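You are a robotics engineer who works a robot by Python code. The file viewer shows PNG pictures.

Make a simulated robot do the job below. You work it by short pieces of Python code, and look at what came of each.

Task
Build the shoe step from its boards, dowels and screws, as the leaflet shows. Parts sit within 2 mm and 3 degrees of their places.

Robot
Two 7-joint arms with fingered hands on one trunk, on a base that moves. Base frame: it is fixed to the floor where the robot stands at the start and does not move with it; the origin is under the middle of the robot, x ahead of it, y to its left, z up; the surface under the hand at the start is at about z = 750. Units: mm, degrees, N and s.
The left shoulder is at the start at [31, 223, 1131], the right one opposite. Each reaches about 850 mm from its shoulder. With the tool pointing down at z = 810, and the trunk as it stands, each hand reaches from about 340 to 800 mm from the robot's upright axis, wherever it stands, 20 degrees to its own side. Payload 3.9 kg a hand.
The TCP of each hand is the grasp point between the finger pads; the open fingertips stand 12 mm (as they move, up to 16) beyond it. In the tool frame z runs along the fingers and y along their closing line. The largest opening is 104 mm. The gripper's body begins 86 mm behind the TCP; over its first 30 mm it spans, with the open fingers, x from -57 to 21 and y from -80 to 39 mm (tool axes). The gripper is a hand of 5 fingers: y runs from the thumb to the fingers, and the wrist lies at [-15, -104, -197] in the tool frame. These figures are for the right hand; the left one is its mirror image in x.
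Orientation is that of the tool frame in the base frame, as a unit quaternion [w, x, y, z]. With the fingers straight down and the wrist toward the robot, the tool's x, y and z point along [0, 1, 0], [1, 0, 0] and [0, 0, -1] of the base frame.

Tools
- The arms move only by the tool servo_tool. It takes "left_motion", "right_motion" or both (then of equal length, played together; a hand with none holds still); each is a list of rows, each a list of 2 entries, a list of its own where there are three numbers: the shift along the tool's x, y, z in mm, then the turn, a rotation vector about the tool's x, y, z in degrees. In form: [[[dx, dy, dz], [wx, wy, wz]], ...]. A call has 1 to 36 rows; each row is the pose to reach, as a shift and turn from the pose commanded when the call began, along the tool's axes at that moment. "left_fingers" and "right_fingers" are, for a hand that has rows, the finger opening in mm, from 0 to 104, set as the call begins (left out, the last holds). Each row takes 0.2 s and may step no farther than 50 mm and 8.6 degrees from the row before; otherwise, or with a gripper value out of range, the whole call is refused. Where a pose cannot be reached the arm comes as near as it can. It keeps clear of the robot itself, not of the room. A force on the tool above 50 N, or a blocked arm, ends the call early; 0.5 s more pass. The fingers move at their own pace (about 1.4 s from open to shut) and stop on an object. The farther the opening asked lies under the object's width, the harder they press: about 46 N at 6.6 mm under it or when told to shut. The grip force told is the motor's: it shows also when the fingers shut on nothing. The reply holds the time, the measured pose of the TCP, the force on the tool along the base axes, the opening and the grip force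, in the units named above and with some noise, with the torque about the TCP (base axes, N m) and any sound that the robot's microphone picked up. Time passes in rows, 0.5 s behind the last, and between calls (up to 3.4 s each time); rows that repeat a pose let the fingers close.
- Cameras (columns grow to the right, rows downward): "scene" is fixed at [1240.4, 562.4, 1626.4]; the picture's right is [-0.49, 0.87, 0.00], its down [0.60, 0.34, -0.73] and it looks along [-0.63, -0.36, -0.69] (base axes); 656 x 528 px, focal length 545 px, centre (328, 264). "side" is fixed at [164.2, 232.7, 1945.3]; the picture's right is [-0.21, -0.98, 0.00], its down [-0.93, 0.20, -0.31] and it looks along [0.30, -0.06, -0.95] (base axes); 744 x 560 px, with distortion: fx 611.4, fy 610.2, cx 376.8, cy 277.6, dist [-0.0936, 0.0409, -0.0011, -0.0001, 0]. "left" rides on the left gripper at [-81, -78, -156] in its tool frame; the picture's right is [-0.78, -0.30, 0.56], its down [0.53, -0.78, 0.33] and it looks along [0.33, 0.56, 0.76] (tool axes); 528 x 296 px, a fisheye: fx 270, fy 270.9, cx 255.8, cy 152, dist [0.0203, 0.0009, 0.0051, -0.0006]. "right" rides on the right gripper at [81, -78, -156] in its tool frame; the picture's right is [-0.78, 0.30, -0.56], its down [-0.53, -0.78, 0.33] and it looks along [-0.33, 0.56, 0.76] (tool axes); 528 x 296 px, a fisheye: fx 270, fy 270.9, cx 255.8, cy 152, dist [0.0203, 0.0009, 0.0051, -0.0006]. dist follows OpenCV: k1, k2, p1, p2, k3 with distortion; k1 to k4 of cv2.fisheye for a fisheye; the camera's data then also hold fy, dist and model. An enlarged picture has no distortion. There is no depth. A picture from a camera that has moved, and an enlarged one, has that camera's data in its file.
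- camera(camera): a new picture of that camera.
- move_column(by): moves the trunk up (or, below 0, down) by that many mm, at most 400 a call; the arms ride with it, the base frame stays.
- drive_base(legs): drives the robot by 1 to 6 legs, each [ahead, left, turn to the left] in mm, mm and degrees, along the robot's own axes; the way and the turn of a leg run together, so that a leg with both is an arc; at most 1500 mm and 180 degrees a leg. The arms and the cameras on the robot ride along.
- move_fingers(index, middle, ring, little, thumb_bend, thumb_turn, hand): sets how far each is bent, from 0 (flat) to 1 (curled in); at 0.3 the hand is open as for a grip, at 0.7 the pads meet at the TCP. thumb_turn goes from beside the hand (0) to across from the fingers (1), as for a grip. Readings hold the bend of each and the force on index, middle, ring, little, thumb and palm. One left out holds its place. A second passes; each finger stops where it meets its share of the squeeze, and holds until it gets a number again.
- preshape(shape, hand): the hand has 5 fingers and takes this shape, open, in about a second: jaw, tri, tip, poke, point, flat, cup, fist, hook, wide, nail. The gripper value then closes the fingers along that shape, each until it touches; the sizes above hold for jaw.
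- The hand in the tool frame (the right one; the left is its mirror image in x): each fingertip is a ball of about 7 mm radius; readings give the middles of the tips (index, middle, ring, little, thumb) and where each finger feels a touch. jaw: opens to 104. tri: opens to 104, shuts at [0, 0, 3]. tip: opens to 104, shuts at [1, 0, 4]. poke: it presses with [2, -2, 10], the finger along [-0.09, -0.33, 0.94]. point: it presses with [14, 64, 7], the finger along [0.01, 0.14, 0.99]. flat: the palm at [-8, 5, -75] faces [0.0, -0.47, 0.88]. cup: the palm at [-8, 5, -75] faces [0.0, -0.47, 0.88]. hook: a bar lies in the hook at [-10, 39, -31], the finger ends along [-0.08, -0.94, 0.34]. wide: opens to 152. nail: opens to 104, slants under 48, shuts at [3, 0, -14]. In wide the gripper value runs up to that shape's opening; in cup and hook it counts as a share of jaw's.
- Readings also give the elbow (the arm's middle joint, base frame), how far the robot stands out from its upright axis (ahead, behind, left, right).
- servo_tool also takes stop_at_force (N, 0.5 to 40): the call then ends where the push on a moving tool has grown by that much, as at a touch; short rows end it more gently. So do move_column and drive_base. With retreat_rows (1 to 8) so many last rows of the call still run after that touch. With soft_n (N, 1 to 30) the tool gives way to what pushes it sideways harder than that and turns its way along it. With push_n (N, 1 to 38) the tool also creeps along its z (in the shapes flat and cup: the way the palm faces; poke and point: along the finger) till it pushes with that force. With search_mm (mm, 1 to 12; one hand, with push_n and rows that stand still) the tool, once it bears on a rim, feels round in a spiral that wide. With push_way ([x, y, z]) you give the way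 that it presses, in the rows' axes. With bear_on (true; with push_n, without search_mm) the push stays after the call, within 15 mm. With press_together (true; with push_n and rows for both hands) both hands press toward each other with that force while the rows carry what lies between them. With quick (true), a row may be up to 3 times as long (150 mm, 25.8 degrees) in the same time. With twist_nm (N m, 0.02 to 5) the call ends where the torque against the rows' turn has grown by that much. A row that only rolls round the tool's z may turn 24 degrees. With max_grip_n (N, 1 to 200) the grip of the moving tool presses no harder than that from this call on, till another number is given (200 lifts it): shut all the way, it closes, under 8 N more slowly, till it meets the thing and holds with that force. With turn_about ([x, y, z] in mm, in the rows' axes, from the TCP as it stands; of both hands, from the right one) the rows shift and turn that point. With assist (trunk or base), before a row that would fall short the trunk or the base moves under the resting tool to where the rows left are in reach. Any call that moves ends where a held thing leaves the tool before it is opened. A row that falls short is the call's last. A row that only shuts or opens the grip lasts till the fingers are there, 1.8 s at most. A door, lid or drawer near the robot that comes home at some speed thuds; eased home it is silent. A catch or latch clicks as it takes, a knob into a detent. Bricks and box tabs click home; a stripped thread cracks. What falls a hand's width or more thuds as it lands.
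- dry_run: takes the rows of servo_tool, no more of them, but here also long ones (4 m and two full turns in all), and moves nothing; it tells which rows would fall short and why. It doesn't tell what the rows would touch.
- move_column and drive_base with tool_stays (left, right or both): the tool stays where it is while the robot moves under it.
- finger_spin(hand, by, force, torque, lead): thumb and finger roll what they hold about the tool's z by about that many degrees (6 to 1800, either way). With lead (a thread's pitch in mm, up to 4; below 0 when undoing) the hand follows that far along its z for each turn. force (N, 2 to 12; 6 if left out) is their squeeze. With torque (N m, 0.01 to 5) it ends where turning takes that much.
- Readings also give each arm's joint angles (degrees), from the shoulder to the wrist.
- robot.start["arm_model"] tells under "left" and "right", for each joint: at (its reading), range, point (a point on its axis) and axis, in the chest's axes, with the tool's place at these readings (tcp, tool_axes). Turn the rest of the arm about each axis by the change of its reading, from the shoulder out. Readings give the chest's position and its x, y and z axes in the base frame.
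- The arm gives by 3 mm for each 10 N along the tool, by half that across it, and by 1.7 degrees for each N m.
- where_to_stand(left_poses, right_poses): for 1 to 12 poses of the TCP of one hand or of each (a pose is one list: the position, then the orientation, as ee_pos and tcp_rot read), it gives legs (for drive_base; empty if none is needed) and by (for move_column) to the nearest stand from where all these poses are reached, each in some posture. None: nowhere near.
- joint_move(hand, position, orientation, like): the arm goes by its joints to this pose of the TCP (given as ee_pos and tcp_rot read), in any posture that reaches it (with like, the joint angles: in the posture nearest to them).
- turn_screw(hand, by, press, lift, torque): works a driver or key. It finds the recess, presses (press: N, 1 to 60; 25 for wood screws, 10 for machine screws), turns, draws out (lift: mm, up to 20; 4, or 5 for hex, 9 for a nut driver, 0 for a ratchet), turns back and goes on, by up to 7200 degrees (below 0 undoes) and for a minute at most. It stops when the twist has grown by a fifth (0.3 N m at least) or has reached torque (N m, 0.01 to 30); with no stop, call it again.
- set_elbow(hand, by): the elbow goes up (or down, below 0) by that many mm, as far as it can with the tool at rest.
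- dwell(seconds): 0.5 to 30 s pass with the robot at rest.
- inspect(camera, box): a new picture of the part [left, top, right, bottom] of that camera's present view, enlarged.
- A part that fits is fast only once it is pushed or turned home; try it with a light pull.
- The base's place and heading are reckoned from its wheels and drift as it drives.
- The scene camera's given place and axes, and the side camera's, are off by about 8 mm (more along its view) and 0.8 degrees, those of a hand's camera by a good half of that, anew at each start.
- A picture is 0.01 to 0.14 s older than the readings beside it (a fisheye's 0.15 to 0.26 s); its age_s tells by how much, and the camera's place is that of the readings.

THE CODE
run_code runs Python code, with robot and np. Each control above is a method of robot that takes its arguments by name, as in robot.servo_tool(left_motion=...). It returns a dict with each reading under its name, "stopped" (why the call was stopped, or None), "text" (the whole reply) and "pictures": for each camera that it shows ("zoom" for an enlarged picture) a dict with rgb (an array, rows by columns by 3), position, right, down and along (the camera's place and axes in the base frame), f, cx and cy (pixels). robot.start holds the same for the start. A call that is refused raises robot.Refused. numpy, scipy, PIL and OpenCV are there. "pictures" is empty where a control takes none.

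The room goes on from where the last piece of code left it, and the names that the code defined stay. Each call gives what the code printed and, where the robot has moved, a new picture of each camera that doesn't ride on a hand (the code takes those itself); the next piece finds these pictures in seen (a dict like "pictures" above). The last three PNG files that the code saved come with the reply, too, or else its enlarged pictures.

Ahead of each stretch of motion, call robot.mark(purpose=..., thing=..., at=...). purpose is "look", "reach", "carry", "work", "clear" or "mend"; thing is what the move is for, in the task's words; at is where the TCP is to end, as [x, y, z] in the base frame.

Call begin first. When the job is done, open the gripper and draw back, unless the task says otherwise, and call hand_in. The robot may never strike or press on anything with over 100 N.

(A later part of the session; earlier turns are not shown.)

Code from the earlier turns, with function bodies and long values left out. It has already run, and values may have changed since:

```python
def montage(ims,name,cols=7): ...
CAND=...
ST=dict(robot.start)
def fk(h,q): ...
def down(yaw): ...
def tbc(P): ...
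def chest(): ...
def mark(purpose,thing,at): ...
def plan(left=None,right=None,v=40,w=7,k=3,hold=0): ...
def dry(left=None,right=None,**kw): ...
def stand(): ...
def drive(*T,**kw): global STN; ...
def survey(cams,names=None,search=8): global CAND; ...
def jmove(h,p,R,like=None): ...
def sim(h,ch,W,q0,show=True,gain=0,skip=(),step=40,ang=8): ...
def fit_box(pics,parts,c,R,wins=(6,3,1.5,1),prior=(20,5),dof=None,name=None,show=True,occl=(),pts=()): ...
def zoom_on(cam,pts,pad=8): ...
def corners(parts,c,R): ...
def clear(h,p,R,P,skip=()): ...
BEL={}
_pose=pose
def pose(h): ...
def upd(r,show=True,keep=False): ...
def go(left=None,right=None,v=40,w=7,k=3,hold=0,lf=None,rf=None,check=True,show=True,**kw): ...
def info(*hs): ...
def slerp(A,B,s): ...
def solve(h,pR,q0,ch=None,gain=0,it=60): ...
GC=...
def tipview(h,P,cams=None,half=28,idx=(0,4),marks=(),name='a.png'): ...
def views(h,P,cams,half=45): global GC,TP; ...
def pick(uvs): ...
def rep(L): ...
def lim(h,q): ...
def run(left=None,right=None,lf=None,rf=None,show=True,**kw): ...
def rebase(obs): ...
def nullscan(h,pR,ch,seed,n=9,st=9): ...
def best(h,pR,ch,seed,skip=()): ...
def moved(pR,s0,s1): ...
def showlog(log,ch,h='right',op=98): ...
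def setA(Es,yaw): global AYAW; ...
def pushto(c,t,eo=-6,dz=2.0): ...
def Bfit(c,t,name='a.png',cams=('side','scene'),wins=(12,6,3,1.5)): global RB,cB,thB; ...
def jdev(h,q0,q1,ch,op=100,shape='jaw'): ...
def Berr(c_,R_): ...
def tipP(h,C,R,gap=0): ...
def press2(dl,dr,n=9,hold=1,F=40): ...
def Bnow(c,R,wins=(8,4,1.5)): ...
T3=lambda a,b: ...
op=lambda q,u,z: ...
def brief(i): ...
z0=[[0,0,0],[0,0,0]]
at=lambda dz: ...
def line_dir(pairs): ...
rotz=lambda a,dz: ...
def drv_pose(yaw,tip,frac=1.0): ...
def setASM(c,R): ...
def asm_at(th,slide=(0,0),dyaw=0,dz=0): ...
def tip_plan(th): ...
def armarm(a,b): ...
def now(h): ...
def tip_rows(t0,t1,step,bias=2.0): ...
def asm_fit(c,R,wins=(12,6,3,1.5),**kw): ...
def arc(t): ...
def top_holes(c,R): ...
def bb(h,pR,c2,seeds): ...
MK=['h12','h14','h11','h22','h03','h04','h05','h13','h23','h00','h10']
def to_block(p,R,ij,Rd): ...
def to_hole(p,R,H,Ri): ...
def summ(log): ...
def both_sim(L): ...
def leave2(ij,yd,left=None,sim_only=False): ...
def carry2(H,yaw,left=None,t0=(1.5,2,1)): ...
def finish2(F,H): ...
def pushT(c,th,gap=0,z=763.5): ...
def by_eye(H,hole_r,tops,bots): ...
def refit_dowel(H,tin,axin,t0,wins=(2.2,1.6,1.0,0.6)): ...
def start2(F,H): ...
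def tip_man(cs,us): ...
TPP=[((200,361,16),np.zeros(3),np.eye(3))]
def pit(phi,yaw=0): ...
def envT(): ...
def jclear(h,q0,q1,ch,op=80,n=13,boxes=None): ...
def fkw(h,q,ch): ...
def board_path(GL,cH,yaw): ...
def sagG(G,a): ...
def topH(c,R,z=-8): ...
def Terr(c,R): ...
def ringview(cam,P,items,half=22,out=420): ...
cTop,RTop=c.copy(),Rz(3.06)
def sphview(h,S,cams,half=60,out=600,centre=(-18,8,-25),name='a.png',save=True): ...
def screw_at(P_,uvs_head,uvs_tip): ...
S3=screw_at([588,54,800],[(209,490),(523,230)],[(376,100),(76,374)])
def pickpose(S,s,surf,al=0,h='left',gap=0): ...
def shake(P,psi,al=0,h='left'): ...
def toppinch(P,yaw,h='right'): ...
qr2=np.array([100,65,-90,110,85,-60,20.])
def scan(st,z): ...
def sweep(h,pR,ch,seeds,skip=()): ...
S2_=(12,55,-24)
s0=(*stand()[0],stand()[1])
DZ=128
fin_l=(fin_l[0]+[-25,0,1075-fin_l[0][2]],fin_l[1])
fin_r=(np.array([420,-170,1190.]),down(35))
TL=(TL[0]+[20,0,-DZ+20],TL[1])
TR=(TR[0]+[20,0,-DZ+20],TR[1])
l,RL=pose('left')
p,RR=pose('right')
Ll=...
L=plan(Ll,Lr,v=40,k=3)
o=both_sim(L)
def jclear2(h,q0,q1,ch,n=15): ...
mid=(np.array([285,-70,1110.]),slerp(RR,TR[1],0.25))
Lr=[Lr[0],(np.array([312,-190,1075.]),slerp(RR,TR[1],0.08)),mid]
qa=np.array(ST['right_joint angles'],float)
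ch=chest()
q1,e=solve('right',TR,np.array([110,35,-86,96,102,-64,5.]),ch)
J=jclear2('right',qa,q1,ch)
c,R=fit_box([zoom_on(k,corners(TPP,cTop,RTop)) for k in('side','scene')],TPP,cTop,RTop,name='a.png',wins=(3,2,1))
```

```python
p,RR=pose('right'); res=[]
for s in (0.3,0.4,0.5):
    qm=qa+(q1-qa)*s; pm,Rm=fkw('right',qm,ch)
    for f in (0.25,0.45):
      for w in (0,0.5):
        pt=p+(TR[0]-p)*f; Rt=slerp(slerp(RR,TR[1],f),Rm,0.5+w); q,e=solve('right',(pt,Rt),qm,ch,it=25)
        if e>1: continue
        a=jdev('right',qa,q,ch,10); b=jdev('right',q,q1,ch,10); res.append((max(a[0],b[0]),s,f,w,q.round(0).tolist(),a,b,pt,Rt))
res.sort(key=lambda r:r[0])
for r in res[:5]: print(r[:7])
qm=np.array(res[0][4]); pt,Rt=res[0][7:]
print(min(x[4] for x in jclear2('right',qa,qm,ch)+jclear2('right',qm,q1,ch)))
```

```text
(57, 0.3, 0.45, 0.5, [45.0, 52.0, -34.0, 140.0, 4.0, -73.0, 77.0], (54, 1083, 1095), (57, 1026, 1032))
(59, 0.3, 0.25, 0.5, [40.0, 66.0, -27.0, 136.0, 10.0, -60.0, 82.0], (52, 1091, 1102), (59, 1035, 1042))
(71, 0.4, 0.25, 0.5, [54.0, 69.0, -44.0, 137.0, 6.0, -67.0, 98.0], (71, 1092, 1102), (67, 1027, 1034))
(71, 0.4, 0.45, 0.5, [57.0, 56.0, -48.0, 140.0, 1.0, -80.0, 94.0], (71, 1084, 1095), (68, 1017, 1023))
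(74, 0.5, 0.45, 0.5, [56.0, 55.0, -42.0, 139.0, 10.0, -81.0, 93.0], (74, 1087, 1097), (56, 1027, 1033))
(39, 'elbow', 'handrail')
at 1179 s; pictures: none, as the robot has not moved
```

```python
for tg in (TR,(TR[0]+[0,0,10],down(45)),(TR[0]+[10,-20,10],down(30))):
    o=[(jdev('right',qa,q,ch,10),q.round(0).tolist(),lim('right',q)) for q in nullscan('right',tg,ch,q1,n=8,st=9)]
    print(sorted(o)[:3])
```

```text
[((149, 1038, 1054), [148.0, 20.0, -141.0, 98.0, 158.0, -33.0, -27.0], 6), ((152, 1044, 1059), [145.0, 23.0, -136.0, 98.0, 149.0, -35.0, -20.0], 11), ((157, 1050, 1063), [142.0, 26.0, -130.0, 98.0, 140.0, -38.0, -14.0], 17)]
[((138, 1068, 1082), [151.0, 20.0, -139.0, 101.0, 140.0, -31.0, 3.0], 8), ((143, 1072, 1087), [148.0, 23.0, -133.0, 101.0, 130.0, -35.0, 10.0], 13), ((149, 1075, 1090), [143.0, 27.0, -126.0, 101.0, 121.0, -40.0, 16.0], 20)]
[((136, 1073, 1084), [152.0, 21.0, -138.0, 104.0, 121.0, -34.0, 32.0], 9), ((144, 1076, 1088), [146.0, 26.0, -130.0, 104.0, 111.0, -41.0, 37.0], 17), ((153, 1078, 1091), [140.0, 30.0, -121.0, 104.0, 104.0, -48.0, 40.0], 25)]
at 1179 s; pictures: none, as the robot has not moved
```

```python
tg=(TR[0]+[0,0,10],down(48)); q1,e=solve('right',tg,np.array([136,31,-117,101,112,-47,18.]),ch); J=jclear2('right',qa,q1,ch)
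print(q1.round(0),jdev('right',qa,q1,ch,10),min(x[4] for x in J),min(armarm(now('left'),x) for x in J))
assert min(x[4] for x in J)[0]>40
mark('reach','screw',pickpose(S3,25,796.1)[0])
jmove('right',*tg,like=q1)
upd(robot.move_column(by=DZ)); info(); print(chest()[0],stand())
s0=(*stand()[0],stand()[1])
for s in (0.25,0.5,0.75,1):
    st=tuple(np.array(s0)+(np.array(S2_)-s0)*s); print(np.round(st),[(moved(pose(h),s0,st)[0].round(0),moved((tbc(ST[h+'_elbow']),np.eye(3)),s0,st)[0].round(0)) for h in('left','right')])
```

```text
[ 135.   31. -116.  101.  114.  -47.   16.] (162, 1075, 1089) (60, 'elbow', 'handrail') (204, 'hand', 'hand')
t=1184.6  
right p [ 244.4  221.2 1091.3] read-p [0. 0. 0.] dR [0. 0. 0.] F [0.4 0.1 0.4] M [-0.    0.05  0.02] gap 0.0 grip 0.2 ff [0.0, 0.1, 0.0, 0.1, 0.0, 0.1] q [133, 32, -113, 100, 112, -48, 17] elb [  20. -122. 1309.]
t=1186.8  
left p [ 284.3  485.4 1094.6] read-p [0. 0. 0.] dR [0. 0. 0.] F [0.4 0.2 0. ] M [ 0.03 -0.    0.04] gap 0.0 grip 0.1 ff [0.1, 0.0, 0.0, 0.0, 0.0, 0.1] q [65, 35, -36, 72, 89, -99, -57] elb [  23.  661. 1166.]
right p [ 244.7  221.6 1217.7] read-p [0. 0. 0.] dR [0. 0. 0.] F [-0.3 -0.3 -0.3] M [-0.02 -0.02  0.  ] gap 0.0 grip 0.0 ff [0.0, 0.1, 0.1, 0.0, 0.0, 0.0] q [96, 32, -71, 96, 86, -76, 19] elb [  61. -120. 1302.]
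[-269.48  257.69 1265.5 ] (array([-240.78,  256.99]), np.float64(0.3606489681387653))
[-178.  206.   -6.] [(array([ 369.,  378., 1095.]), array([ 128.,  580., 1166.])), (array([ 301.,  120., 1218.]), array([  83., -200., 1302.]))]
[-114.  156.  -12.] [(array([ 447.,  268., 1095.]), array([ 229.,  495., 1166.])), (array([ 353.,   19., 1218.]), array([ 101., -276., 1302.]))]
[-51. 105. -18.] [(array([ 519.,  158., 1095.]), array([ 326.,  406., 1166.])), (array([ 399.,  -80., 1218.]), array([ 117., -347., 1302.]))]
[ 12.  55. -24.] [(array([ 585.,   46., 1095.]), array([ 419.,  314., 1166.])), (array([ 440., -177., 1218.]), array([ 131., -413., 1302.]))]
at 1187 s; pictures: scene, side
```

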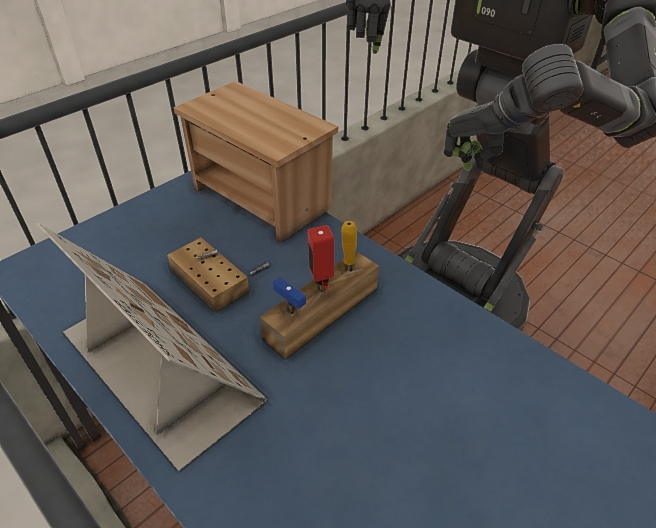

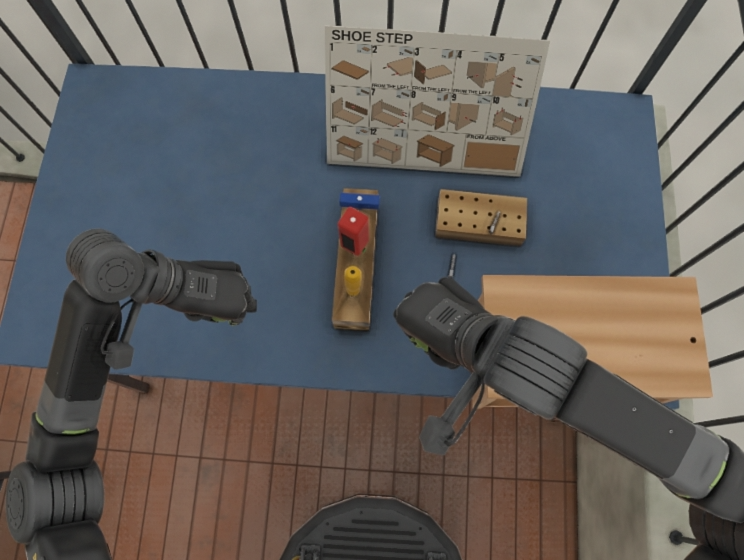

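```python
drive(S2_); info()
survey(('left','right'),names=MK+['key'],search=14)
```

```text
t=1189.5  
legs [[291.0, -147.0, -24.4]] stand (array([16.49, 57.71]), np.float64(-24.130866188105344))
left p [ 588.7   47.3 1094.1] read-p [0. 0. 0.] dR [0. 0. 0.] F [1.2 0.4 0.6] M [ 0.04 -0.03  0.01] gap 0.0 grip 0.0 ff [0.1, 0.0, 0.1, 0.0, 0.0, 0.0] q [65, 35, -36, 72, 89, -100, -57] elb [ 424.  315. 1163.]
right p [ 443.5 -175.5 1218.5] read-p [0. 0. 0.] dR [0. 0. 0.] F [ 0.6 -0.  -0.3] M [ 0.02 -0.05  0.02] gap 0.0 grip 0.1 ff [0.0, 0.0, 0.1, 0.1, 0.0, 0.0] q [96, 32, -71, 96, 86, -76, 19] elb [ 137. -407. 1301.]
at 1189 s; pictures: scene, side, a.png
```

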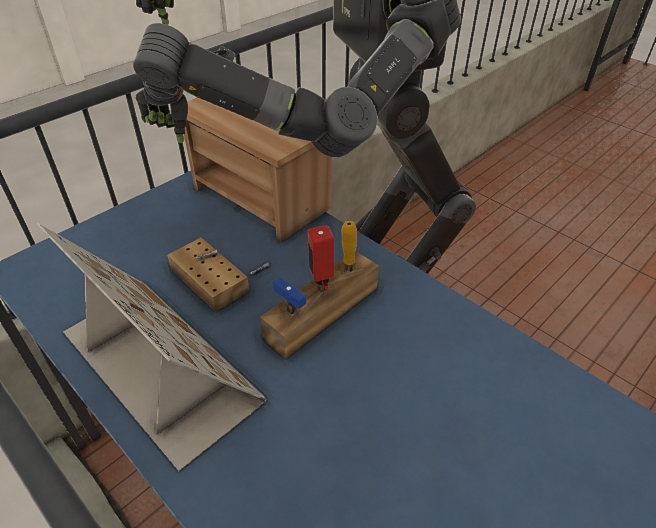

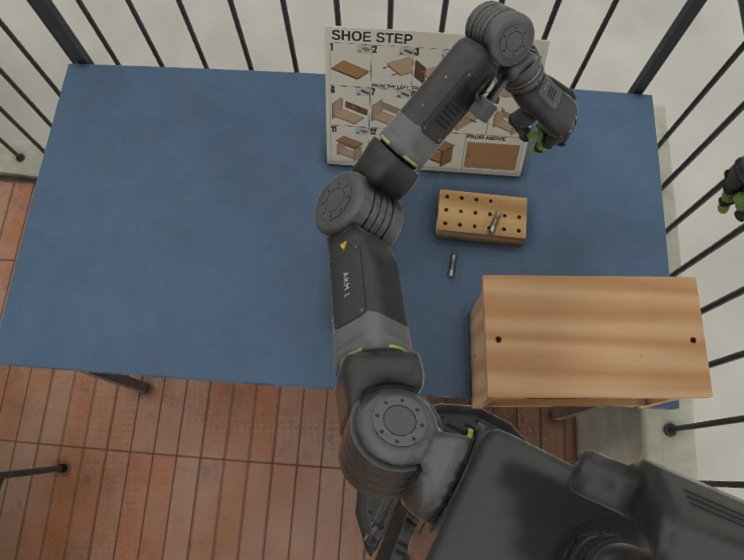

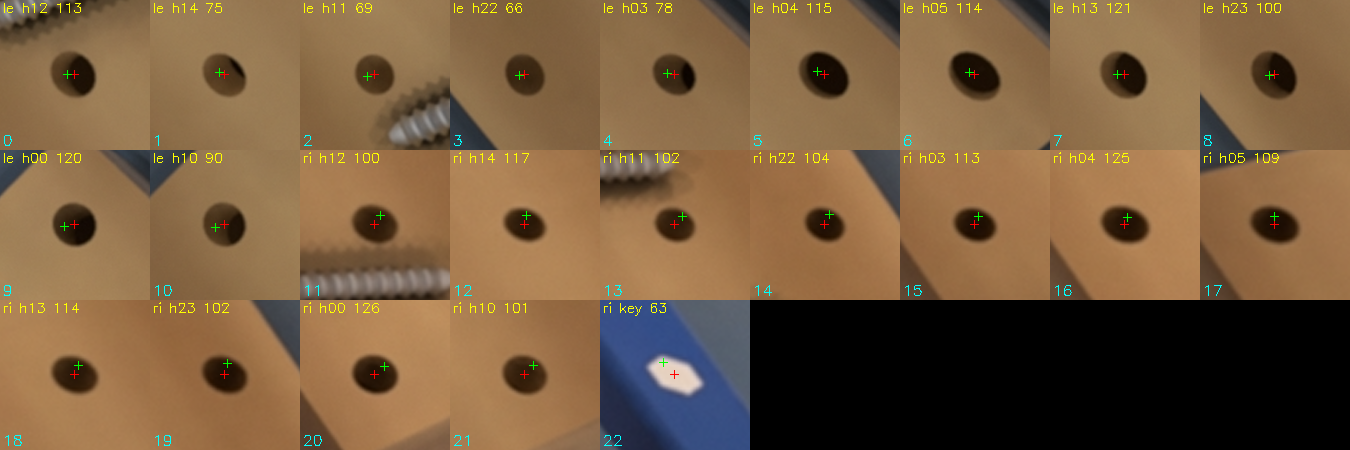

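```python
rebase(CAND); info()
pk=pickpose(S3,26,796.1,0,gap=16)
W=[(pk[0]+[0,0,110],pk[1]),pk]
L=plan(W,None,v=38,k=3); o=both_sim(L); showlog(o['left'][::3],chest(),'left',20)
mark('reach','screw',pk[0]-[0,0,16])
upd(robot.preshape(shape='nail',hand='left'),False)
go(left=W,v=38,k=3,lf=19,hold=1); print(ST['left_fingertips'])
tipview('left',S3[0]+26*S3[2]+[0,0,8],half=32,marks=[S3[0],S3[1],S3[0]+26*S3[2]])
```

```text
base [-1.82 -1.37  0.59  3.94] res [0.28 0.67 0.1  0.36 0.41 0.74 0.81 0.52 0.51 0.43 0.32 0.27 0.27 0.14 0.23 0.29 0.14 0.15 0.3  0.3  0.24 0.27 0.18] stand (array([17.06, 51.44]), np.float64(-23.536618600518764))
left p [ 589.4   47.  1094.1] read-p [0. 0. 0.] dR [0. 0. 0.] F [1.2 0.4 0.6] M [ 0.04 -0.03  0.01] gap 0.0 grip 0.0 ff [0.1, 0.0, 0.1, 0.0, 0.0, 0.0] q [65, 35, -36, 72, 89, -100, -57] elb [ 422.  313. 1163.]
right p [ 446.5 -177.3 1218.5] read-p [0. 0. 0.] dR [0. 0. 0.] F [ 0.6 -0.  -0.3] M [ 0.02 -0.05  0.02] gap 0.0 grip 0.1 ff [0.0, 0.0, 0.1, 0.1, 0.0, 0.0] q [96, 32, -71, 96, 86, -76, 19] elb [ 143. -412. 1301.]
left ((18, 'hand', 'block'), 16, np.float64(0.0), [47, 25, -40, 45, 83, -76, -89], array([ 380.,  279., 1071.]))
[ 590.   47. 1082.] [ 64  35 -36  72  89 -98 -58] elb [ 422.  313. 1159.] dq 0 (113, 'elbow', 'drv') 255 [176] 0.0
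[591.  50. 985.] [ 55  34 -37  69  86 -90 -66] elb [ 403.  320. 1119.] dq 0 (85, 'elbow', 'drv') 244 [147] 0.0
[592.  53. 877.] [ 48  31 -39  58  83 -82 -78] elb [ 386.  306. 1086.] dq 0 (68, 'elbow', 'sdrv') 222 [150] 0.0
[592.  53. 804.] [ 47  25 -40  45  83 -76 -89] elb [ 380.  279. 1071.] dq 0 (18, 'hand', 'block') 201 [155] 0.0
t=1193.1  
left p [592.3  52.8 804.1] read-p [-1.4 -0.  -0.8] dR [0.  0.2 0.1] F [0.2 0.8 0.4] M [0.01 0.01 0.04] gap 18.7 grip 0.1 ff [0.1, 0.1, 0.0, 0.0, 0.0, 0.1] q [46, 25, -38, 45, 81, -77, -89] elb [ 378.  278. 1068.]
[[-3.3, 16.0, -13.9], [8.7, -3.7, -46.7], [25.1, -6.7, -54.9], [35.6, -7.6, -62.0], [-2.2, -17.9, -15.3]]
at 1193 s; pictures: scene, side, a.png
```

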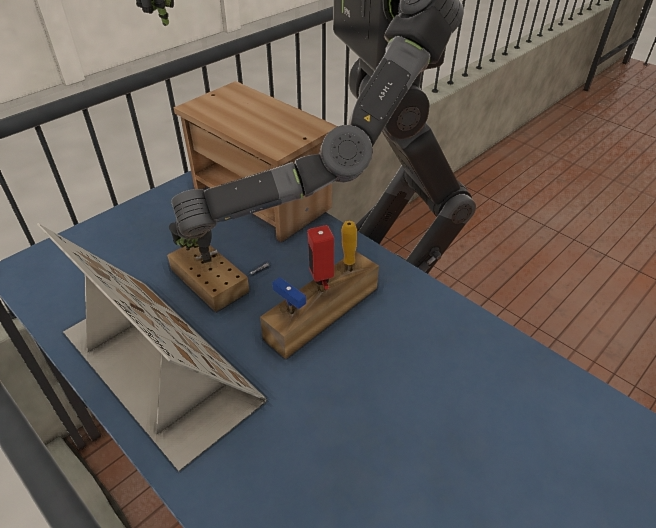

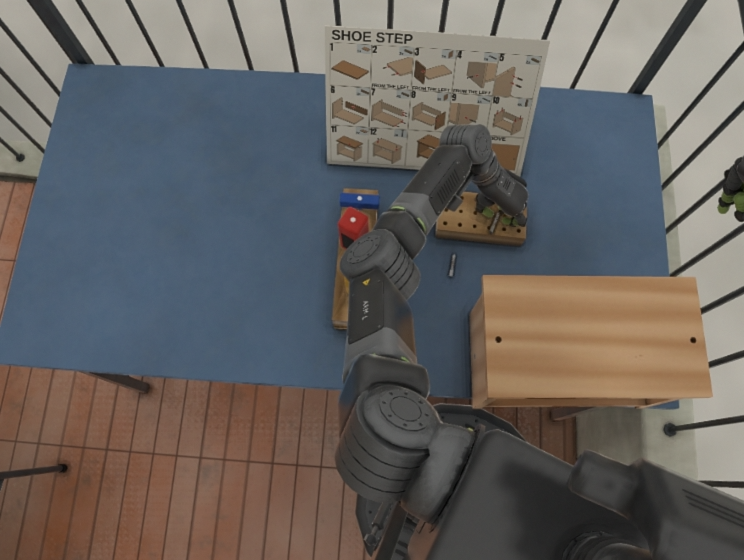

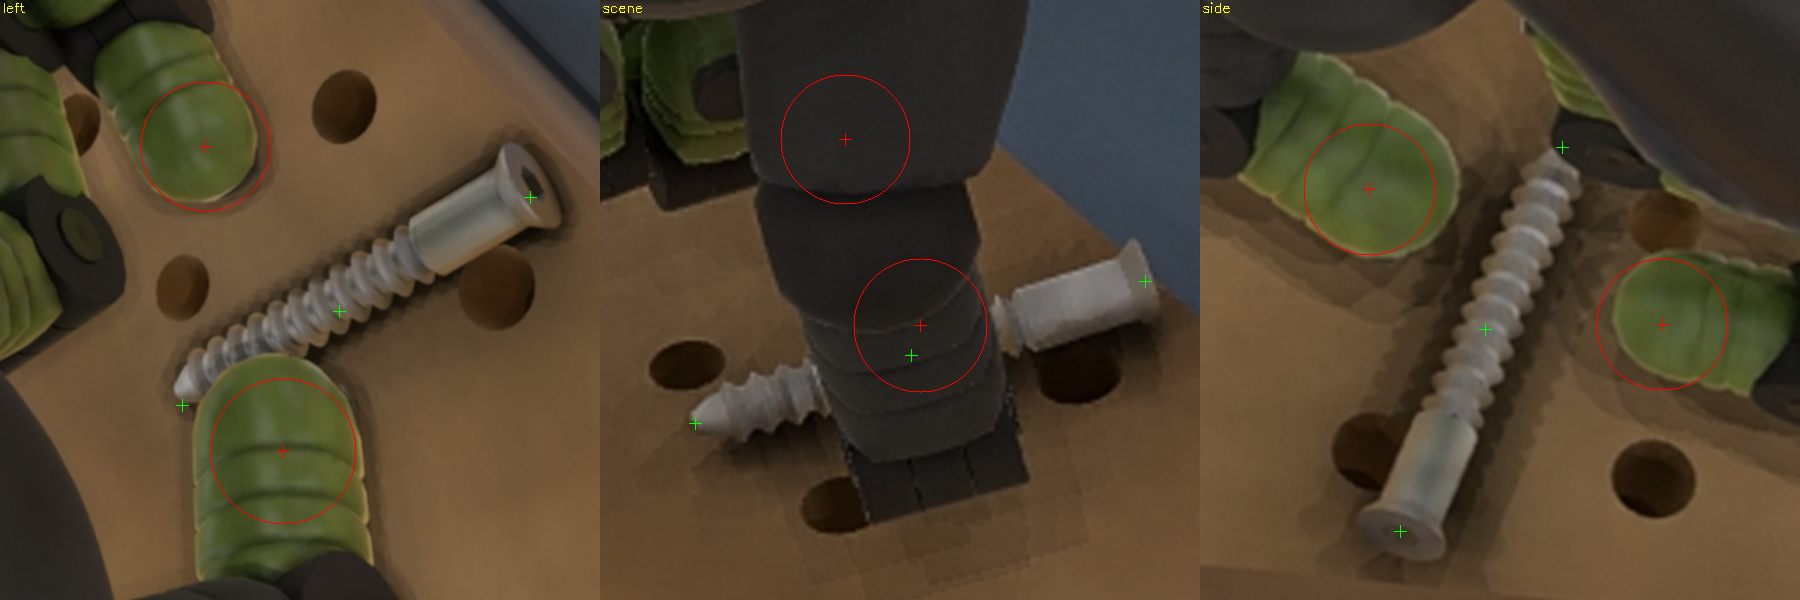

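```python
pk=pickpose(S3,26,796.1,0,gap=3.5)
go(left=[(pk[0]+[0.6,-0.3,0],pk[1])],v=7,k=1,show=False)
old=(pose('left'),_pose('left')); upd(robot.servo_tool(left_motion=[z0]*4,push_n=3),keep=True)
BEL['left']=_pose('left'); info('left'); print(ST['left_fingertips'],ST.get('left_touch'))
tipview('left',S3[0]+26*S3[2],half=32,marks=[S3[0],S3[1],S3[0]+26*S3[2]])
```

```text
t=1194.8  {'left_mean force': [-0.17, -0.29, 1.41], 'right_mean force': [-0.25, 0.13, -0.07]}
left p [591.6  52.4 788.2] read-p [0. 0. 0.] dR [0. 0. 0.] F [-1.3  1.   3.4] M [-0.    0.04 -0.02] gap 19.1 grip 0.0 ff [1.5, 0.1, 0.0, 0.0, 1.7, 0.1] q [47, 23, -38, 40, 81, -76, -92] elb [ 376.  268. 1071.]
[[-3.3, 16.0, -13.9], [8.7, -3.7, -46.7], [25.1, -6.7, -54.9], [35.6, -7.6, -62.0], [-2.2, -17.9, -15.3]] [[-6.3, 14.0, -6.7], None, None, None, [-2.5, -16.8, -7.1]]
at 1195 s; pictures: scene, side, a.png
```

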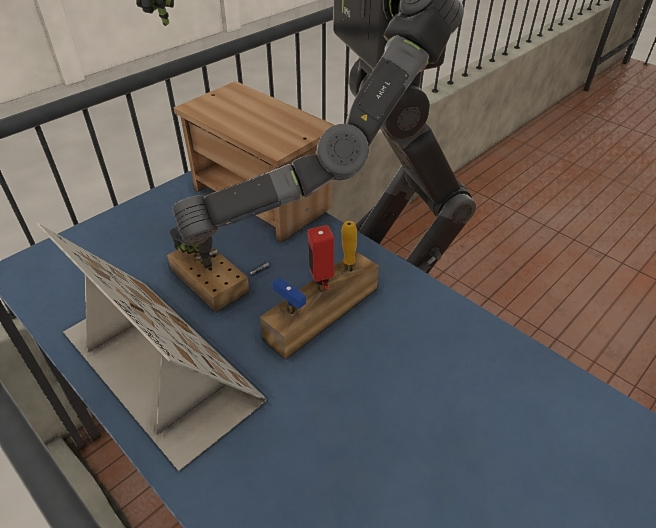

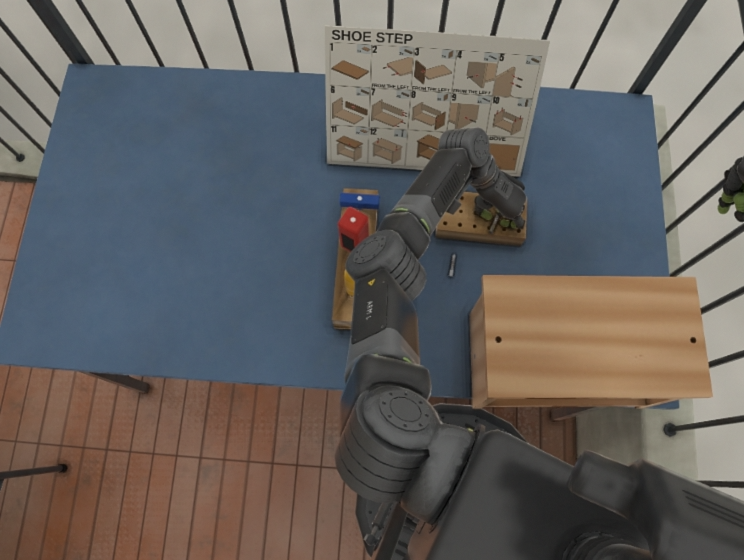

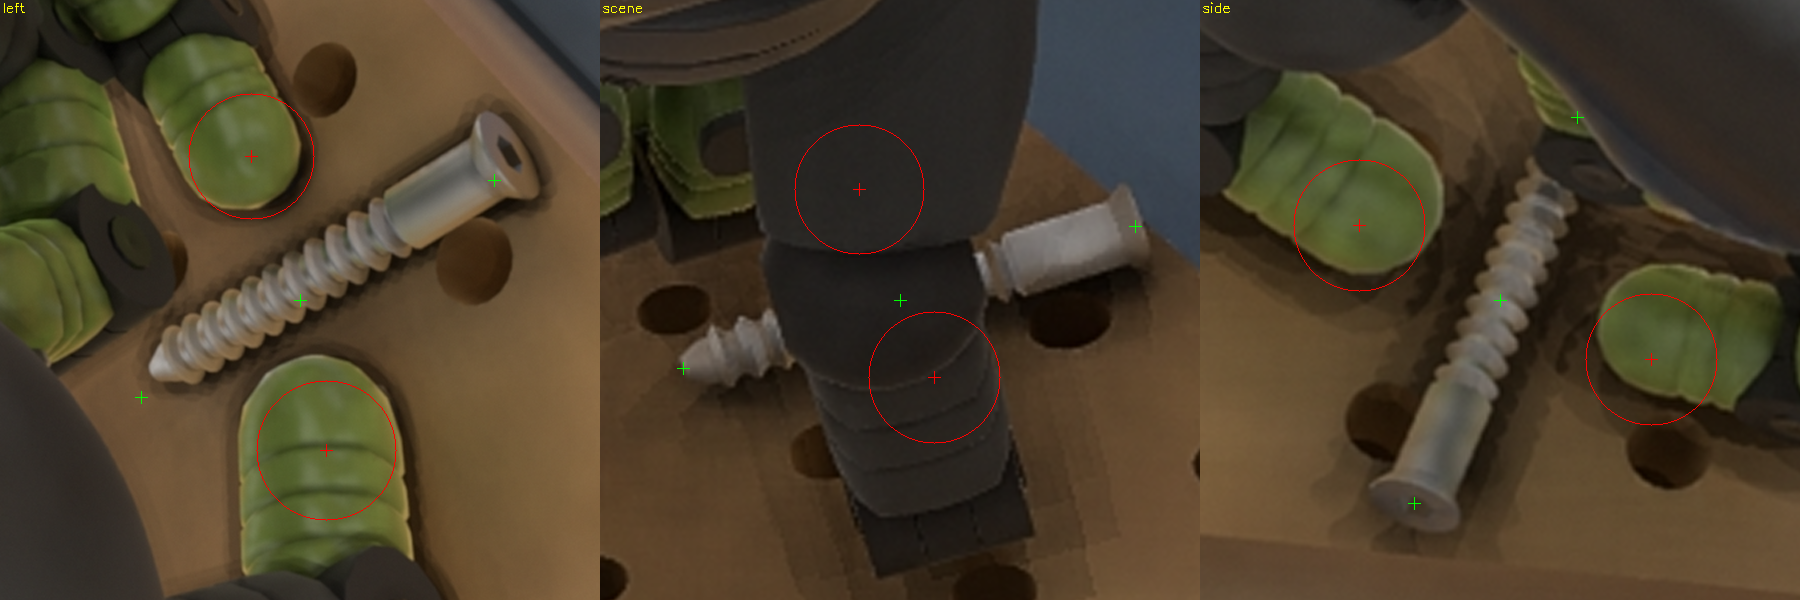

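```python
upd(robot.servo_tool(left_motion=[z0]*8,left_fingers=0,max_grip_n=5,push_n=3),keep=True)
BEL['left']=_pose('left'); info('left'); print(ST['left_fingertips'],ST.get('left_touch'))
tipview('left',S3[0]+26*S3[2],half=32,marks=[S3[0],S3[1],S3[0]+26*S3[2]])
```

```text
t=1196.9  {'left_mean force': [-0.57, -0.53, 3.14], 'right_mean force': [0.09, 0.05, 0.1]}
left p [591.2  52.4 788.1] read-p [0. 0. 0.] dR [0. 0. 0.] F [ 0.7 -0.1  3.3] M [-0.02  0.05  0.  ] gap 3.1 grip 5.4 ff [6.7, 0.0, 0.0, 0.0, 3.5, 0.0] q [47, 23, -38, 40, 81, -76, -92] elb [ 376.  268. 1066.]
[[-3.6, 5.7, -14.5], [9.1, -4.2, -55.5], [25.5, -6.3, -63.0], [36.0, -6.7, -67.9], [-2.9, -10.7, -15.8]] [[-4.6, 5.5, -9.2], None, None, None, [-2.8, -5.0, -12.7]]
at 1197 s; pictures: scene, side, a.png
```

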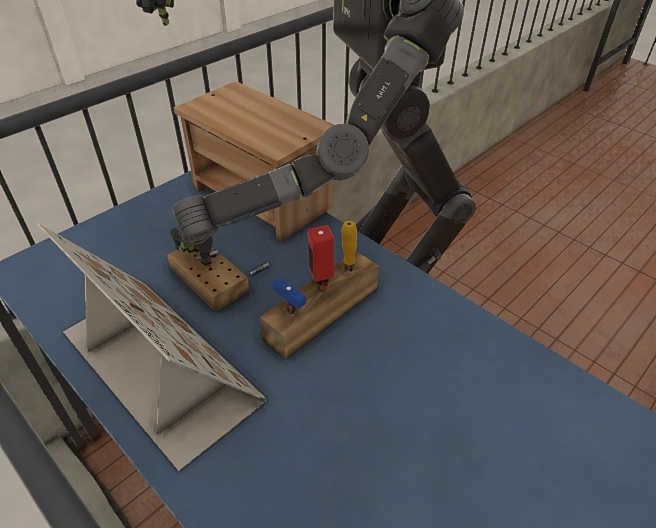

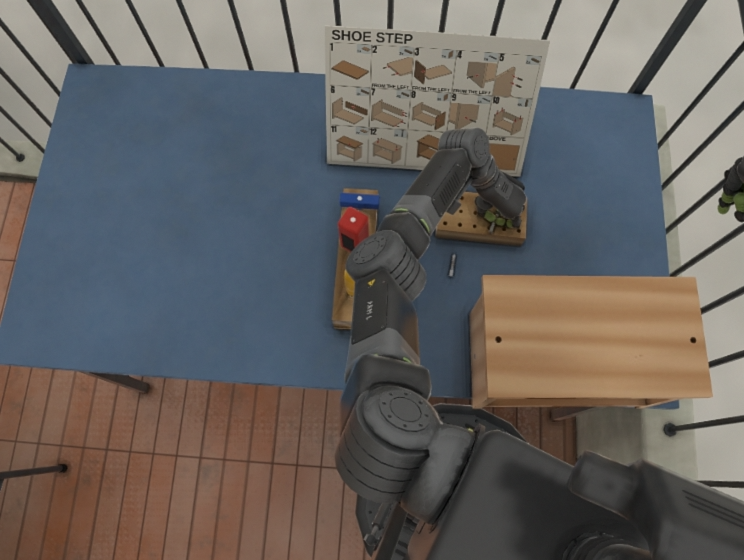

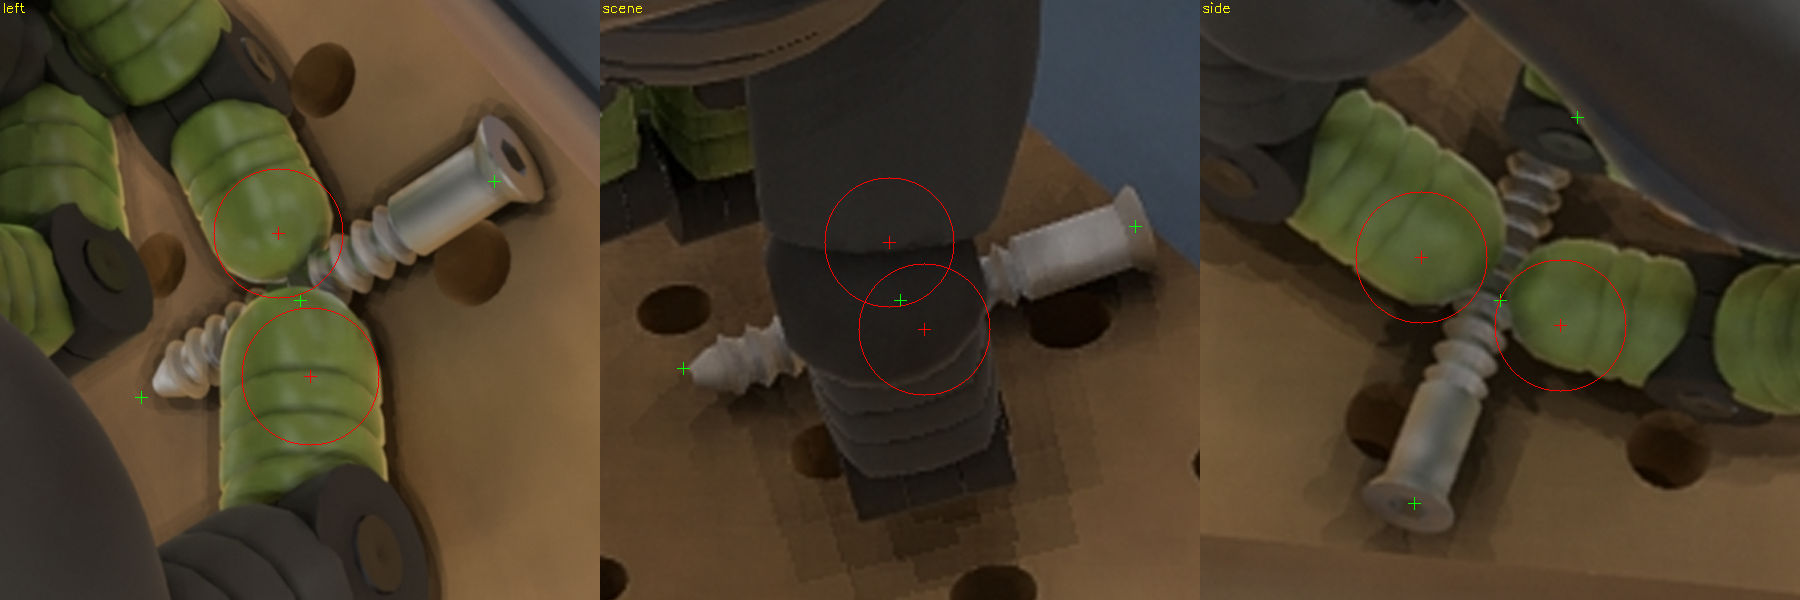

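```python
l,RL=pose('left'); mark('carry','screw',[450,60,1085])
run(left=[(l+[0,0,8],RL),(l+[0,0,16],RL)]); print(ST['left_fingertips'],ST.get('left_touch'))
tipview('left',S3[0]+26*S3[2]+[0,0,14],half=32,marks=[])
```

```text
t=1197.8  
left p [592.   54.4 801.8] read-p [0. 0. 0.] dR [0. 0. 0.] F [ 0.1 -0.3  0.6] M [0.02 0.02 0.  ] gap 2.1 grip 4.8 ff [2.9, 0.0, 0.0, 0.1, 2.8, 0.0] q [46, 25, -38, 45, 81, -77, -89] elb [ 376.  279. 1067.]
[[-5.0, 5.9, -13.9], [8.9, -2.8, -56.9], [25.0, -4.8, -63.7], [37.1, -6.1, -69.2], [-3.4, -10.8, -14.4]] [[-2.9, 0.6, -12.2], None, None, None, [-3.4, -5.2, -14.0]]
at 1198 s; pictures: scene, side, a.png
```

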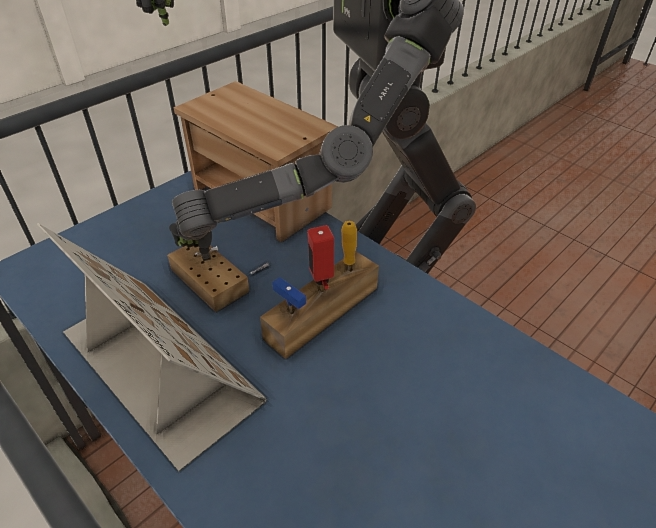

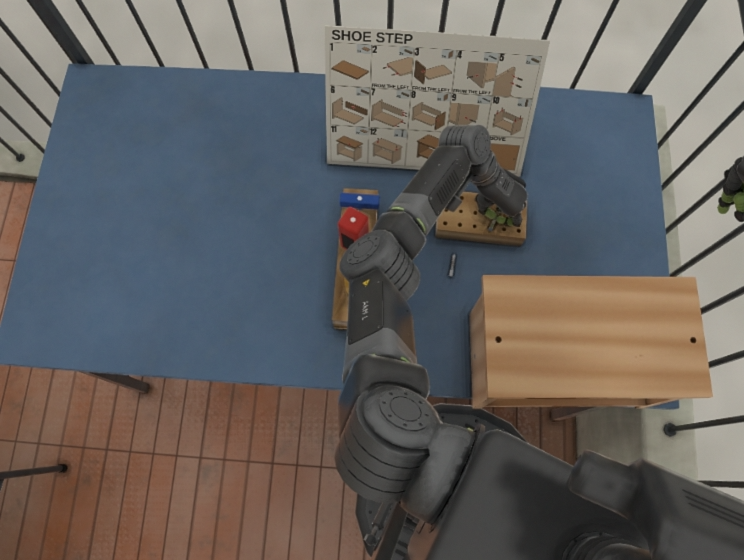

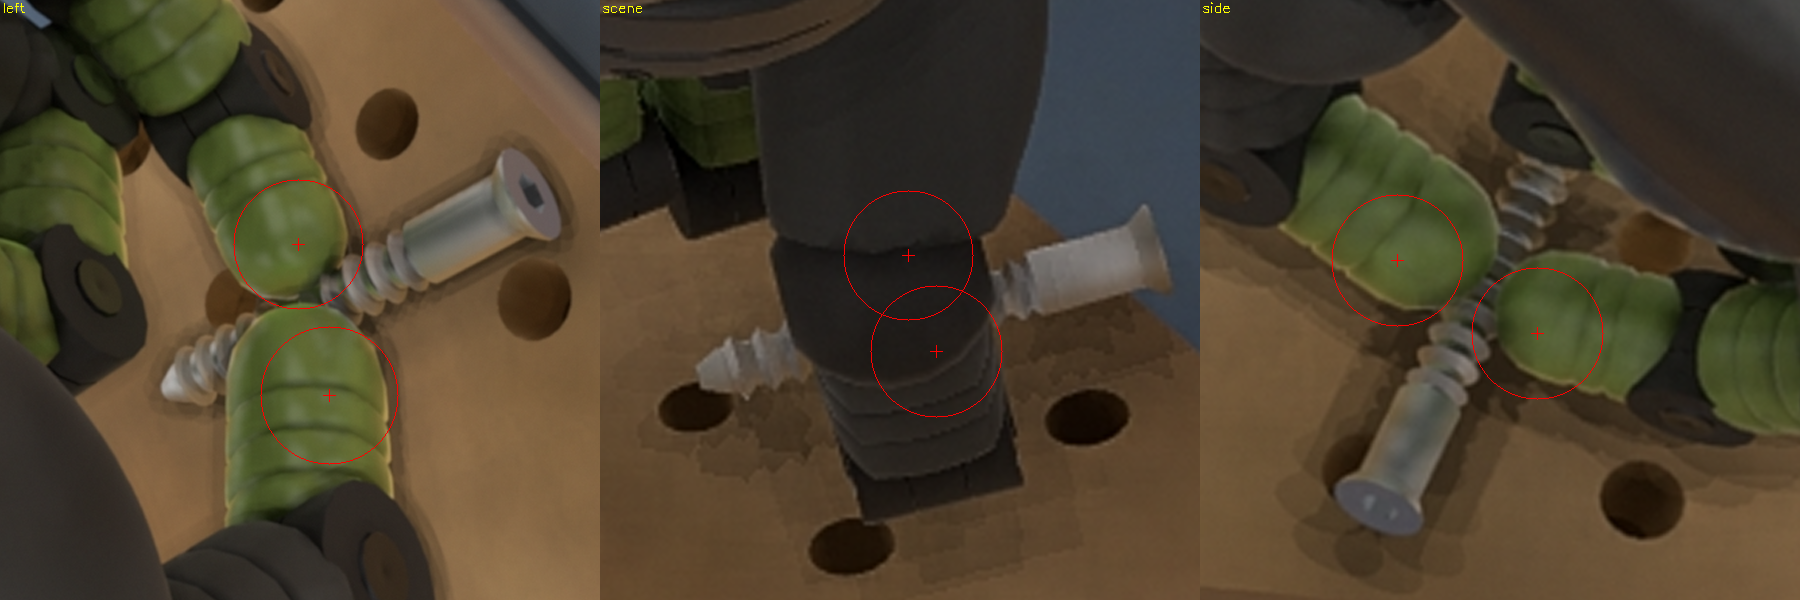

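```python
l,RL=pose('left'); ch=chest(); ql=np.array(ST['left_joint angles'],float); qr=np.array(ST['right_joint angles'],float); p,RR=pose('right')
for P_ in([470,40,1085],[500,20,1060],[520,0,1050]):
  for psi,phi in((-110,50),(-125,35),(-95,65)):
    hs=shake(P_,psi); W=[(l+[0,0,40],RL),(l*0.7+hs[0]*0.3+[0,0,110],slerp(RL,hs[1],0.2)),(l*0.25+hs[0]*0.75+[0,0,70],slerp(RL,hs[1],0.7)),hs]
    q,log=sim('left',ch,[(l,RL)]+W,ql,show=False,gain=0.02,skip=('block',))
    tr=toppinch(np.array(P_)+[0,0,20],phi); q2,log2=sim('right',ch,[(p,RR),(tr[0]+[0,0,40],tr[1]),tr],qr,show=False,gain=0.02)
    print(P_,psi,phi,'L',summ(log),max(int(x[4]) for x in log),'R',summ(log2)[1:4],armarm(log[-1],log2[-1]))
```

```text
[470, 40, 1085] -110 50 L ((56, 'fore', 'drv'), 26, np.float64(0.0), [-2, 41, -6, 115, 110, -31, 25], array([ 211.,  445., 1016.])) 8 R (26, np.float64(0.0), [86, 5, -81, 86, 80, -61, 8]) (36, 'hand', 'hand')
[470, 40, 1085] -125 35 L ((43, 'fore', 'drv'), 23, np.float64(0.0), [7, 40, -7, 104, 121, -51, 16], array([ 247.,  423., 1016.])) 8 R (27, np.float64(0.0), [88, 5, -84, 91, 70, -63, 31]) (36, 'hand', 'hand')
[470, 40, 1085] -95 65 L ((50, 'hand', 'top'), 19, np.float64(0.0), [-9, 39, -7, 124, 69, -16, 60], array([ 182.,  451., 1011.])) 22 R (25, np.float64(0.0), [84, 3, -78, 79, 91, -64, -15]) (36, 'hand', 'hand')
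[500, 20, 1060] -110 50 L ((38, 'fore', 'drv'), 26, np.float64(0.0), [4, 35, -9, 105, 110, -35, 20], array([227., 410., 998.])) 8 R (26, np.float64(0.0), [83, 4, -81, 78, 82, -60, 0]) (36, 'hand', 'hand')
[500, 20, 1060] -125 35 L ((26, 'fore', 'drv'), 23, np.float64(0.0), [13, 34, -10, 94, 119, -54, 12], array([ 264.,  389., 1005.])) 8 R (27, np.float64(0.0), [85, 4, -85, 84, 71, -60, 24]) (36, 'hand', 'hand')
[500, 20, 1060] -95 65 L ((25, 'wrist', 'top'), 28, np.float64(0.0), [-2, 38, -13, 115, 78, -14, 50], array([ 207.,  430., 1004.])) 21 R (23, np.float64(0.0), [82, 1, -78, 70, 92, -64, -24]) (36, 'hand', 'hand')
[520, 0, 1050] -110 50 L ((31, 'fore', 'sdrv'), 26, np.float64(0.0), [9, 32, -11, 100, 108, -36, 19], array([242., 383., 991.])) 8 R (26, np.float64(0.0), [82, 4, -80, 73, 84, -59, -7]) (36, 'hand', 'hand')
[520, 0, 1050] -125 35 L ((24, 'fore', 'sdrv'), 23, np.float64(0.0), [18, 31, -12, 87, 117, -56, 11], array([ 279.,  362., 1001.])) 8 R (27, np.float64(0.0), [84, 5, -84, 79, 73, -58, 18]) (36, 'hand', 'hand')
[520, 0, 1050] -95 65 L ((18, 'wrist', 'top'), 30, np.float64(0.0), [3, 34, -15, 109, 80, -15, 45], array([219., 403., 992.])) 18 R (23, np.float64(0.0), [81, 1, -77, 64, 94, -65, -30]) (36, 'hand', 'hand')
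at 1198 s; pictures: none, as the robot has not moved
```

```python
PH=np.array([470,40,1085.]); hs=shake(PH,-110); tr=toppinch(PH+[0,0,20],50)
WL=[(l+[0,0,24],RL),(l*0.8+hs[0]*0.2+[0,0,70],slerp(RL,hs[1],0.12)),(l*0.3+hs[0]*0.7+[0,0,50],slerp(RL,hs[1],0.65)),hs]
WR_=[(tr[0]+[-5,-40,85],slerp(RR,tr[1],0.8)),(tr[0]+[0,0,38],tr[1])]
L=plan(WL,WR_,v=24,w=6.5,k=3); o=both_sim(L); print(len(L['left']))
upd(robot.preshape(shape='nail',hand='right'),False,keep=True); print(ST['left_finger_gap'],ST['left_finger forces'])
go(left=WL,right=WR_,v=24,w=6.5,k=3,rf=21); print(ST['left_fingertips'],ST.get('left_touch'),ST['right_fingertips'])
views('left',PH+[0,0,10],('scene','left','right'),40); montage([g[0] for g in GC],'a.png',3)
```

```text
left ((24, 'hand', 'block'), 28, np.float64(0.0), [-3, 39, -4, 115, 107, -34, 26], array([ 206.,  437., 1008.]))
right ((182, 'elbow', 'handrail'), 26, np.float64(0.0), [89, 4, -77, 85, 83, -66, 8], array([ 240., -289., 1262.]))
arm-arm (70, 'hand', 'hand')
24
1.5 [3.6, 0.1, 0.0, 0.0, 3.6, 0.0]
t=1204.7  
left p [ 465.3   25.7 1081.8] read-p [-2.5 -1.   1.3] dR [-0.3  0.1 -0. ] F [-0.2 -0.3 -0.2] M [ 0.02  0.02 -0.01] gap 0.6 grip 4.7 ff [4.2, 0.1, 0.0, 0.0, 4.5, 0.0] q [-3, 39, -4, 115, 107, -33, 26] elb [ 203.  434. 1007.]
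right p [ 472.8   38.3 1128. ] read-p [-2.2 -0.1 -0.2] dR [-0.1  0.1 -0.1] F [-0.1  0.5 -0.1] M [-0.02 -0.03 -0.06] gap 21.6 grip 0.0 ff [0.0, 0.0, 0.0, 0.0, 0.0, 0.0] q [89, 4, -77, 85, 83, -66, 8] elb [ 238. -290. 1263.]
[[-4.1, 5.8, -13.7], [8.9, -2.8, -56.9], [25.0, -4.8, -63.7], [37.1, -6.1, -69.2], [-2.7, -11.7, -14.1]] [[-2.3, 0.1, -10.5], None, None, None, [-3.4, -5.8, -11.7]] [[2.7, 17.7, -13.8], [-8.9, -4.6, -47.1], [-26.0, -6.9, -55.0], [-35.7, -7.8, -60.6], [4.0, -17.8, -15.2]]
at 1205 s; pictures: scene, side, a.png
```

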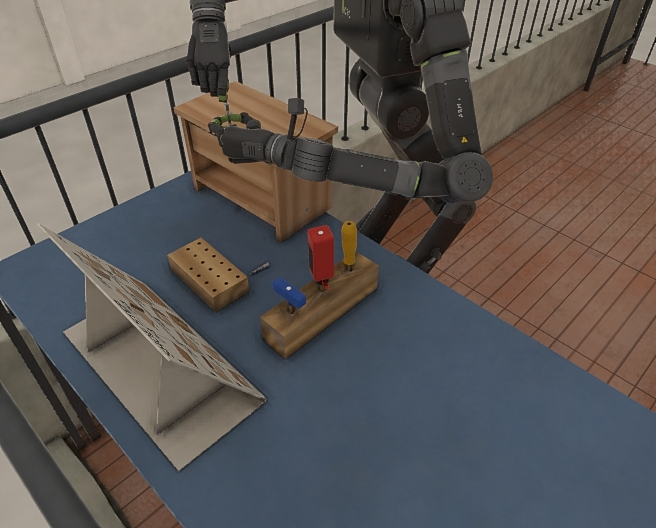

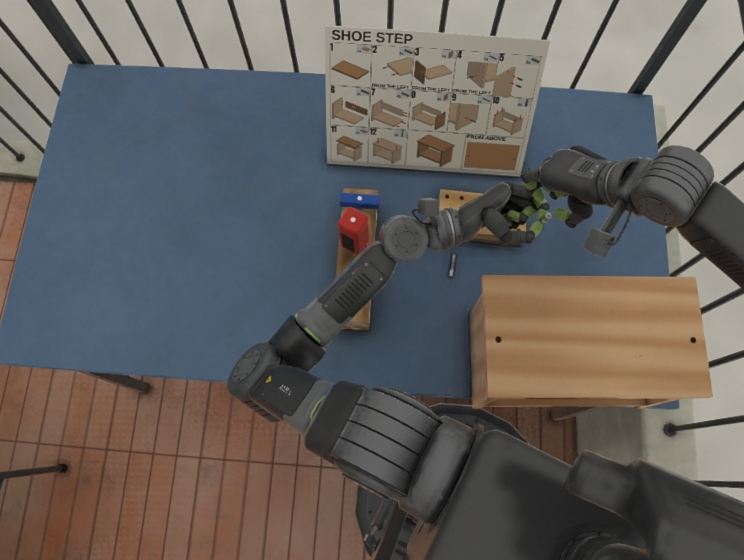

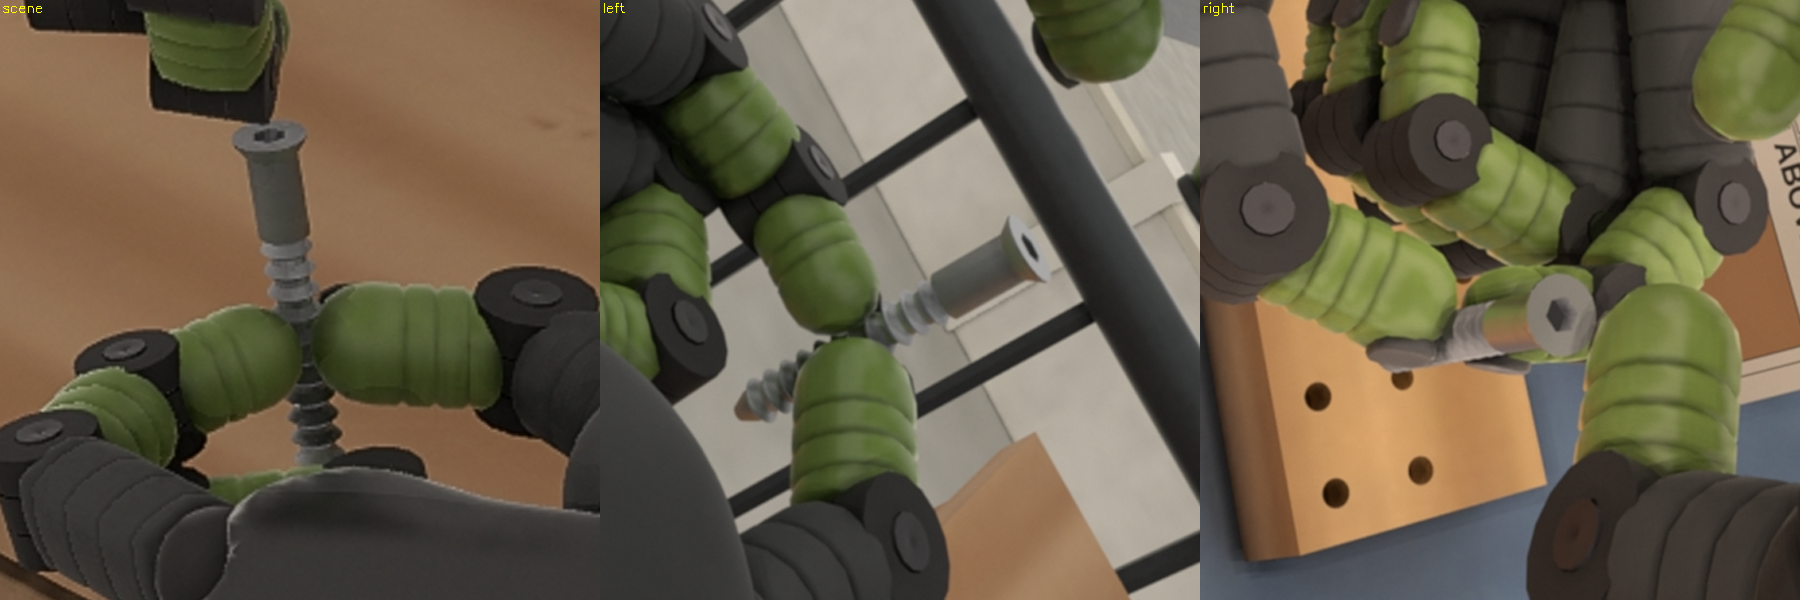

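```python
Xh0=pick([(269,135),(427,250),(358,314)]); ax=line_dir({0:((269,135),(316,450)),1:((427,250),(140,412))}); print(ax.round(3))
tipview('right',Xh0+[0,0,12],cams=('side','scene','right'),half=30,marks=[Xh0,Xh0+ax*15])
```

```text
[ 467.08   35.04 1113.79] [1.98, 1.42, 0.91]
[ 0.01  0.05 -1.  ]
at 1205 s; pictures: a.png
```

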